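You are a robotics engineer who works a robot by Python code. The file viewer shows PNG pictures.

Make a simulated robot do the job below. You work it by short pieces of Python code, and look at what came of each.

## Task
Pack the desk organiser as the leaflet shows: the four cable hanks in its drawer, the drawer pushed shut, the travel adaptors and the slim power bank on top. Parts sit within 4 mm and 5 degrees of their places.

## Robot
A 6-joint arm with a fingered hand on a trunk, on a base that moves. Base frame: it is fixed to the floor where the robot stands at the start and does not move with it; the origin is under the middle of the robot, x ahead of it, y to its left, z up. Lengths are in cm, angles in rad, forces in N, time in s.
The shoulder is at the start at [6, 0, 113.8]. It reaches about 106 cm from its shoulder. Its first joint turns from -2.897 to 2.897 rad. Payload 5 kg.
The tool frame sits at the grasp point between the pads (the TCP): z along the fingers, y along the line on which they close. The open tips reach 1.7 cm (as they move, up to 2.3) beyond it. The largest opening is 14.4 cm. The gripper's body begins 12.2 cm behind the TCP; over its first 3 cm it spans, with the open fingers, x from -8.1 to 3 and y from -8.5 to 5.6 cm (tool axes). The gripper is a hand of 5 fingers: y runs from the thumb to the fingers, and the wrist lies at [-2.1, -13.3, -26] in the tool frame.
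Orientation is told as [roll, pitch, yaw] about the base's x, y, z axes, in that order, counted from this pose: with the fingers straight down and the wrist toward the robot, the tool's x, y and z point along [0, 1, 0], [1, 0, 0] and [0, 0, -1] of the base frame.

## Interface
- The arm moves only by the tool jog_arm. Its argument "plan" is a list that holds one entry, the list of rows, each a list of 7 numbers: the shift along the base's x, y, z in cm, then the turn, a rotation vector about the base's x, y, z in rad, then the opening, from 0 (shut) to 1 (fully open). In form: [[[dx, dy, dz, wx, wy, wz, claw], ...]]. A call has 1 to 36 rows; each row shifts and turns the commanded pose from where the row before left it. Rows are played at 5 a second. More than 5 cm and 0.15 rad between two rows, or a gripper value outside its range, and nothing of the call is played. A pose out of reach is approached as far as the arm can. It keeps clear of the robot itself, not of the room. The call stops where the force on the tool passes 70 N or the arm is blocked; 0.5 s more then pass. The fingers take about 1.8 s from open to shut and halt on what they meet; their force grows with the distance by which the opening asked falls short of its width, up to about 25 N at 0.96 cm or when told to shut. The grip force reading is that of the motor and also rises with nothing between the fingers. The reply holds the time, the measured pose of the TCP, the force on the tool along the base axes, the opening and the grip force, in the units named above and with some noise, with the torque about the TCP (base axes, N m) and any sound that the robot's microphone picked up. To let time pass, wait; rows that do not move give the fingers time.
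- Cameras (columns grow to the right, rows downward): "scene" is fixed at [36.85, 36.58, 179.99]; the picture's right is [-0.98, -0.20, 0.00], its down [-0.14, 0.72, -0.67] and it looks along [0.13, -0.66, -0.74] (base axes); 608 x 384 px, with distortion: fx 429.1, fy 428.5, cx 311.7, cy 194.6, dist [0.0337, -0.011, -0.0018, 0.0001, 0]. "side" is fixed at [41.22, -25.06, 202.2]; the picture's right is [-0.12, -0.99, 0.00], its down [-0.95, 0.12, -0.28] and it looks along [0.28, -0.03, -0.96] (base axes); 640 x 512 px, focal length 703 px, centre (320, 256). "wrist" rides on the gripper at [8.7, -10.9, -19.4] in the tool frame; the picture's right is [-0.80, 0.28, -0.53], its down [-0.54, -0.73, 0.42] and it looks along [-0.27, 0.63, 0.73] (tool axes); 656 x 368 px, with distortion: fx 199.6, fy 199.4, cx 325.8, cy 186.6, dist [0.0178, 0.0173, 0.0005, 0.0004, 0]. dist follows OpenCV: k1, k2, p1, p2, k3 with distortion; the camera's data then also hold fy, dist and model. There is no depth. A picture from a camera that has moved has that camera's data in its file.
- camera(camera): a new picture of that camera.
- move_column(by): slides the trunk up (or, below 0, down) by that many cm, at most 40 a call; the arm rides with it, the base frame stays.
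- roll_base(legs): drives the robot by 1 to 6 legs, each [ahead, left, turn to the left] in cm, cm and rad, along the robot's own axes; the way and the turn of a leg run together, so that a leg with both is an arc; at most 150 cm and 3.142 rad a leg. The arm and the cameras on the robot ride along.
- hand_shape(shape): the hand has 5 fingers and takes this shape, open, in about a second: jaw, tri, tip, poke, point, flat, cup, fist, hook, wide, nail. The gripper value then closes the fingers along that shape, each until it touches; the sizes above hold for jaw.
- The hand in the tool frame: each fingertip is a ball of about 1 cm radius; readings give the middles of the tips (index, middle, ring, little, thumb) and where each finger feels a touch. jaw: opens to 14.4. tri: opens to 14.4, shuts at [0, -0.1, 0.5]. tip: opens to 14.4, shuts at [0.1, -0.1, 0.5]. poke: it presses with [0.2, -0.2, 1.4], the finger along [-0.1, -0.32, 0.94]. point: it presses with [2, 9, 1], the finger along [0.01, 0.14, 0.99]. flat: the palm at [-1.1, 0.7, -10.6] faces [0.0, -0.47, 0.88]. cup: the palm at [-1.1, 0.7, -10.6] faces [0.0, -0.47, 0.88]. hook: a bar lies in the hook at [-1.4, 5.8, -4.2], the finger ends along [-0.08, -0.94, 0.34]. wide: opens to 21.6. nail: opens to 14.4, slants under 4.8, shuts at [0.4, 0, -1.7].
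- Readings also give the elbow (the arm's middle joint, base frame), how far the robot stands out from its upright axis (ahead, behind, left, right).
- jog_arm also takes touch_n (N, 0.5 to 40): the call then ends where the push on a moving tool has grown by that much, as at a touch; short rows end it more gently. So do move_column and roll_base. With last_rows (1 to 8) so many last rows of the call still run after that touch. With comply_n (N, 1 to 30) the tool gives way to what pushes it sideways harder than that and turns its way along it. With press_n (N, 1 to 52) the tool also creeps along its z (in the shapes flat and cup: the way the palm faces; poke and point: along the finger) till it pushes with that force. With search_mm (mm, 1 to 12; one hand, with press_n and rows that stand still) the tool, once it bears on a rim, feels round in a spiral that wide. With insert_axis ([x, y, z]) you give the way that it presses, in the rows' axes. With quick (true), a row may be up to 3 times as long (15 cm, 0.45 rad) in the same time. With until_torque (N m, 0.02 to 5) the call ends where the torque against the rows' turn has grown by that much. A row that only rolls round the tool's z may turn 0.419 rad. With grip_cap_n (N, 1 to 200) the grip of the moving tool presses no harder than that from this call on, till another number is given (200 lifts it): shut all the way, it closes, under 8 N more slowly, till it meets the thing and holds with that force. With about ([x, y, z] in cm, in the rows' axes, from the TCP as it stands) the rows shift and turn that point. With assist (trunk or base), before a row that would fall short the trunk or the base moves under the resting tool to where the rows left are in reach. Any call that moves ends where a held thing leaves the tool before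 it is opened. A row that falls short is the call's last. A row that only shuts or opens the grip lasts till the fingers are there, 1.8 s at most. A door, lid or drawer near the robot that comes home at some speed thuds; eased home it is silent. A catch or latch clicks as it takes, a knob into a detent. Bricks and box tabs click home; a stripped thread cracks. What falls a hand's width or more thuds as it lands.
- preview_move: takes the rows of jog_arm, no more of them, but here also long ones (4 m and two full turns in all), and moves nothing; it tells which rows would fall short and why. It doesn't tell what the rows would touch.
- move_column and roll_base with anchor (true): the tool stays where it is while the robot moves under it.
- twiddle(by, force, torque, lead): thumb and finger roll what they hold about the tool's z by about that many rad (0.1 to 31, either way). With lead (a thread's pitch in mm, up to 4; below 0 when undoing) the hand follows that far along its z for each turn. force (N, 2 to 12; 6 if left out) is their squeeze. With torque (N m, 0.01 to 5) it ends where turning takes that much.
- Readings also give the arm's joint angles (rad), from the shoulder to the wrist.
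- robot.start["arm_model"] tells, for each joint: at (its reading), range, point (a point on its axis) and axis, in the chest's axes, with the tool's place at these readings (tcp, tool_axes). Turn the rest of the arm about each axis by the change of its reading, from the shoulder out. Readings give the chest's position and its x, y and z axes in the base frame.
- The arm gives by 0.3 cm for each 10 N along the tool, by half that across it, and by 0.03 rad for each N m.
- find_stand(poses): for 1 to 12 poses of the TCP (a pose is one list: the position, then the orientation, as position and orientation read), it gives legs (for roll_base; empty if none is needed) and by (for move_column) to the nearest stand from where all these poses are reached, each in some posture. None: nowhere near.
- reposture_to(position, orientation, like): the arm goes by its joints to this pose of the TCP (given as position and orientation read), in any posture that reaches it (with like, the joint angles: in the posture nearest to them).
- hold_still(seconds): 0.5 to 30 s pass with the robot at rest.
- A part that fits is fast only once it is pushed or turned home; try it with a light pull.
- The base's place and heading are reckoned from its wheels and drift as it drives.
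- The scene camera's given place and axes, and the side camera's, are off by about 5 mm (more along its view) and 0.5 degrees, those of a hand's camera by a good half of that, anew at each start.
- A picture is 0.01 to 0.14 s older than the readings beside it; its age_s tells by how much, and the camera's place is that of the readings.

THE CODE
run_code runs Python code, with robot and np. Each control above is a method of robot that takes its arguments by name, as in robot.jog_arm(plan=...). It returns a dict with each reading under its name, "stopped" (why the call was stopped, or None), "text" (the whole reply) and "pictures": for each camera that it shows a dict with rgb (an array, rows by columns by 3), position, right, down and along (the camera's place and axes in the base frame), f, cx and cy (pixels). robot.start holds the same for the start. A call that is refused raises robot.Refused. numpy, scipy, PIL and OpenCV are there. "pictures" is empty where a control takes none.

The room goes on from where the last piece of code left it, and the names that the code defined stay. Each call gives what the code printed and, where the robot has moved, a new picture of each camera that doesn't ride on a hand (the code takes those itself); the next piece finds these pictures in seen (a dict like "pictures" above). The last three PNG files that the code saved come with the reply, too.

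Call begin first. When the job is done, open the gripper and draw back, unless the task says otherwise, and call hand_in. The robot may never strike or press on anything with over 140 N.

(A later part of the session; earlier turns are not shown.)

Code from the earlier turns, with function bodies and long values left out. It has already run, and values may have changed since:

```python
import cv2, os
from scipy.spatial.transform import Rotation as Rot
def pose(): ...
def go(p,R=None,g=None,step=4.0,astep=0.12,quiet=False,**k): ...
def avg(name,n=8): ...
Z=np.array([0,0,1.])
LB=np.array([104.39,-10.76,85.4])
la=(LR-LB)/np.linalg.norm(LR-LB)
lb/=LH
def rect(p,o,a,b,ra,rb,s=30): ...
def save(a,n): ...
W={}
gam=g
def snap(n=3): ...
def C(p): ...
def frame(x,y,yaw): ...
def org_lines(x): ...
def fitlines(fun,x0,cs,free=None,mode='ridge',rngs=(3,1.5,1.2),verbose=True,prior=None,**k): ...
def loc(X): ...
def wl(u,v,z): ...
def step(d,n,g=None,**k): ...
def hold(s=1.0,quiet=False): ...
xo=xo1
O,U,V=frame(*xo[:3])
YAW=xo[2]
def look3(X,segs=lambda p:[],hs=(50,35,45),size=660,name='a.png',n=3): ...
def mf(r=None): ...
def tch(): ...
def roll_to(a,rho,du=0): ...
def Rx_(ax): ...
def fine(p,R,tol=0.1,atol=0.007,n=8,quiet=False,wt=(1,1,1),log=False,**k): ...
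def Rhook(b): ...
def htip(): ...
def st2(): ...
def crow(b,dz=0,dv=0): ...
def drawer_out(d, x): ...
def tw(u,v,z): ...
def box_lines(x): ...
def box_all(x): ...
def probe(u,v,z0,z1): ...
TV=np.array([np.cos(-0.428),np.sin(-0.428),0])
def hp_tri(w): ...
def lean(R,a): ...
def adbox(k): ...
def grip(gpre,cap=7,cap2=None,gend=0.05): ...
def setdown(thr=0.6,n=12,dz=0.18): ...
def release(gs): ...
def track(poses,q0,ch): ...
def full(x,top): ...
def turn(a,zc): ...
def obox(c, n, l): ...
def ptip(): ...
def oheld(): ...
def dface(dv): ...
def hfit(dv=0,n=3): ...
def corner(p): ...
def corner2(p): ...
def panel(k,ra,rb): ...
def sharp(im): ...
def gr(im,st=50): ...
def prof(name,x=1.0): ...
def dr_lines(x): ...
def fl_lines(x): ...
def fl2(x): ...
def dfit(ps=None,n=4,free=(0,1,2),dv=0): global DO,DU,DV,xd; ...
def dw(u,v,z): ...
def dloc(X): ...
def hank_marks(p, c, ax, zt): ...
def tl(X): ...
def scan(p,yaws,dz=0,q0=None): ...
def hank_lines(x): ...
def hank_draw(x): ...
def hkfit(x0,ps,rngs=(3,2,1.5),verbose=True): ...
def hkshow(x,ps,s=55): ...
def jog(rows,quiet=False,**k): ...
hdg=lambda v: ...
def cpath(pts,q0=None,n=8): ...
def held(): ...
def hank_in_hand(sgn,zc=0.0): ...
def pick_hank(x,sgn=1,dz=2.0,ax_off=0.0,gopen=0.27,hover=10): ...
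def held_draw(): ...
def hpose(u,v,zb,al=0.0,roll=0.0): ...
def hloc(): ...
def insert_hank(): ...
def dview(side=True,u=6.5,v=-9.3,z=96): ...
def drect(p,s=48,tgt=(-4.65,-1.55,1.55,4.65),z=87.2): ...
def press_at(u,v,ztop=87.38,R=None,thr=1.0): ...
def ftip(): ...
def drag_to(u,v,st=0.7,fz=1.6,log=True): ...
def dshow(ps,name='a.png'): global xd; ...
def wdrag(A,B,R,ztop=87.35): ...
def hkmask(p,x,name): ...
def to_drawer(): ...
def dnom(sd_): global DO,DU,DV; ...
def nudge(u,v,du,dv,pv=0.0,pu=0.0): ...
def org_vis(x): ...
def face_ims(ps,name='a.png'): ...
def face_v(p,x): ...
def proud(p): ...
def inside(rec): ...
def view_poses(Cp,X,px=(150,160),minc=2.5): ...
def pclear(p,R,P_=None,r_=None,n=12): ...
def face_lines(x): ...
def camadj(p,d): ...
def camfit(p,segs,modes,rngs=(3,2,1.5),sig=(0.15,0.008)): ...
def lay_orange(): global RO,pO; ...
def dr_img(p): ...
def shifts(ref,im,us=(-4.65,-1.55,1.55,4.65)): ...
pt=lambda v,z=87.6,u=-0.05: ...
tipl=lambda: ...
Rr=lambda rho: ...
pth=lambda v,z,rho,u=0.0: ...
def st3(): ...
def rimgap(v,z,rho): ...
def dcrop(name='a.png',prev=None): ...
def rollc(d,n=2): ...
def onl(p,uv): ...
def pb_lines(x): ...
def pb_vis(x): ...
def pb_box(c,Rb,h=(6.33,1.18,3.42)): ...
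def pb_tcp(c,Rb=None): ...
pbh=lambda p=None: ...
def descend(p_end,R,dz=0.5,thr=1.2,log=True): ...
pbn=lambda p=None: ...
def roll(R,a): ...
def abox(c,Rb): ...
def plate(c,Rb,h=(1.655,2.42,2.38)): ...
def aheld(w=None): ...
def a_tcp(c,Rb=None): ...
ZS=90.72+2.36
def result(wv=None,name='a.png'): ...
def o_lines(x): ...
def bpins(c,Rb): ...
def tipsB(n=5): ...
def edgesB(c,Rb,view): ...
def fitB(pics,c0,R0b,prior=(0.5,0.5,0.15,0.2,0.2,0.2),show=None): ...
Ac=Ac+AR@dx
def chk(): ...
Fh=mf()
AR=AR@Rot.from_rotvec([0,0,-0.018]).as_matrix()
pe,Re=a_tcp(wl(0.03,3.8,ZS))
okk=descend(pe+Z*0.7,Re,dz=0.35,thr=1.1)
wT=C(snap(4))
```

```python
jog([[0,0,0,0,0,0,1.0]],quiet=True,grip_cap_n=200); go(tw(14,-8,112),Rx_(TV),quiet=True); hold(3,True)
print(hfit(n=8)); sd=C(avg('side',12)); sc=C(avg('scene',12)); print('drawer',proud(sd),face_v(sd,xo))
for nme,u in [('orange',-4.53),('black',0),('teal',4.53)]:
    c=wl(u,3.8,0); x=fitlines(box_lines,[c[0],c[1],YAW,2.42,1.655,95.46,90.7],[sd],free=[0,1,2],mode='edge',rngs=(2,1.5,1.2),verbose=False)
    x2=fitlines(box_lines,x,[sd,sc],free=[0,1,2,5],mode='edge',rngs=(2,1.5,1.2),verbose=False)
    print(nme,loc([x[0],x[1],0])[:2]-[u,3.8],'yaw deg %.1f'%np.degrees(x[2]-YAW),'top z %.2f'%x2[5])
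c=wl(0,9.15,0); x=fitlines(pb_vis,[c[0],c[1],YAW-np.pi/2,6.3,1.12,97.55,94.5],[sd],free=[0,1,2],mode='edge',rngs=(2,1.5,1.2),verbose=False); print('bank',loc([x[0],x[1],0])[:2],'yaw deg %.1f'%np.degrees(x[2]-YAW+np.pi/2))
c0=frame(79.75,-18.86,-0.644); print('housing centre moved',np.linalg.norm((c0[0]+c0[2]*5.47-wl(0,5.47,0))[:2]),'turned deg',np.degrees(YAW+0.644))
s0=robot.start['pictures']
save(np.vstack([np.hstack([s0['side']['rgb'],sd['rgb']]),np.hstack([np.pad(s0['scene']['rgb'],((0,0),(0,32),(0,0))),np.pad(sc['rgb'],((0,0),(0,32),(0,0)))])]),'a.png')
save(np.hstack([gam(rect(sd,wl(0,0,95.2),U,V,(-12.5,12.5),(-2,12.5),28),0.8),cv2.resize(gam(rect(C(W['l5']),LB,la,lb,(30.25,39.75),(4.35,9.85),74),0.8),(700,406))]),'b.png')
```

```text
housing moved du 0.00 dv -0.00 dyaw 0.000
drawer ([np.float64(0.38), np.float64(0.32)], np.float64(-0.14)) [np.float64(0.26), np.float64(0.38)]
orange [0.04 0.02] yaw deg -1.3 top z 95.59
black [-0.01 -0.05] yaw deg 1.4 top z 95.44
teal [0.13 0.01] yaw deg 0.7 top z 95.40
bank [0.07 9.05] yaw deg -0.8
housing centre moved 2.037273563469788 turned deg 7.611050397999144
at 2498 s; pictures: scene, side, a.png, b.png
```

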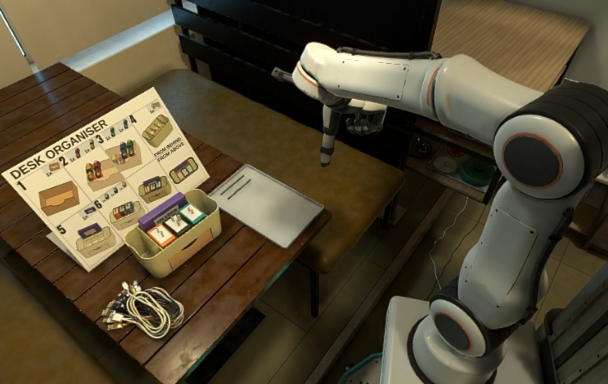

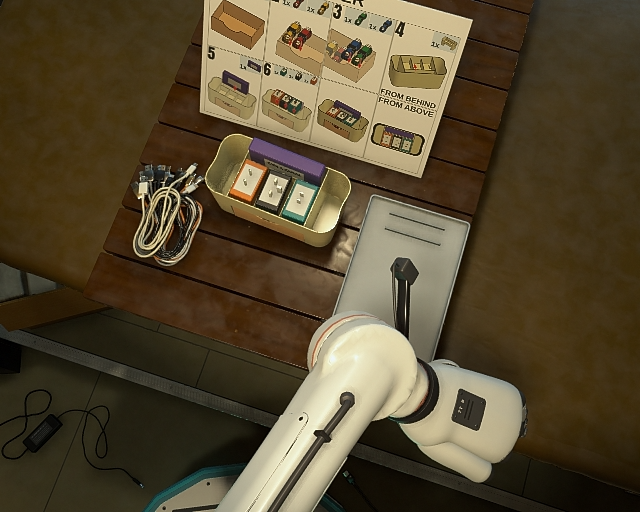

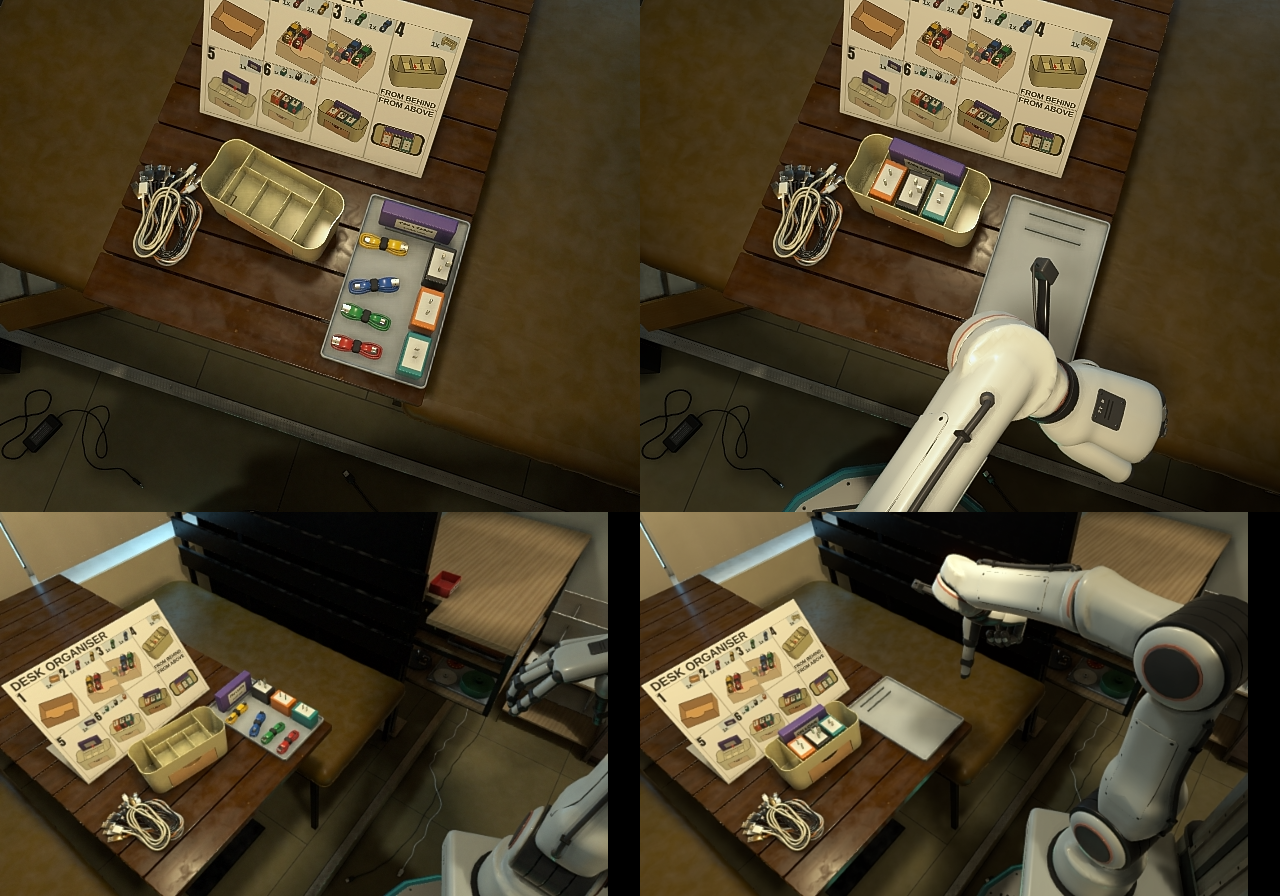

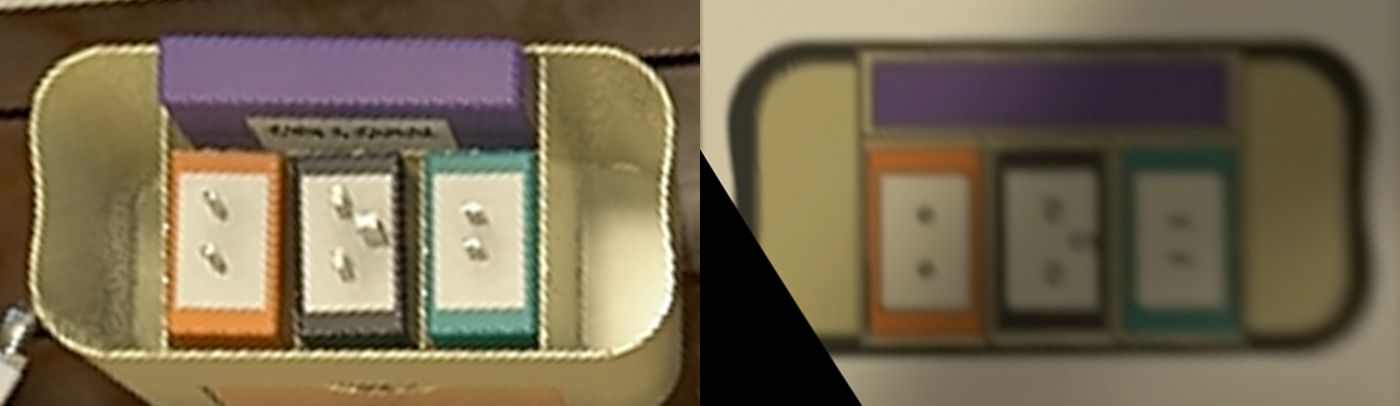

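Request:
hand_in()

```text
Handed in.
```

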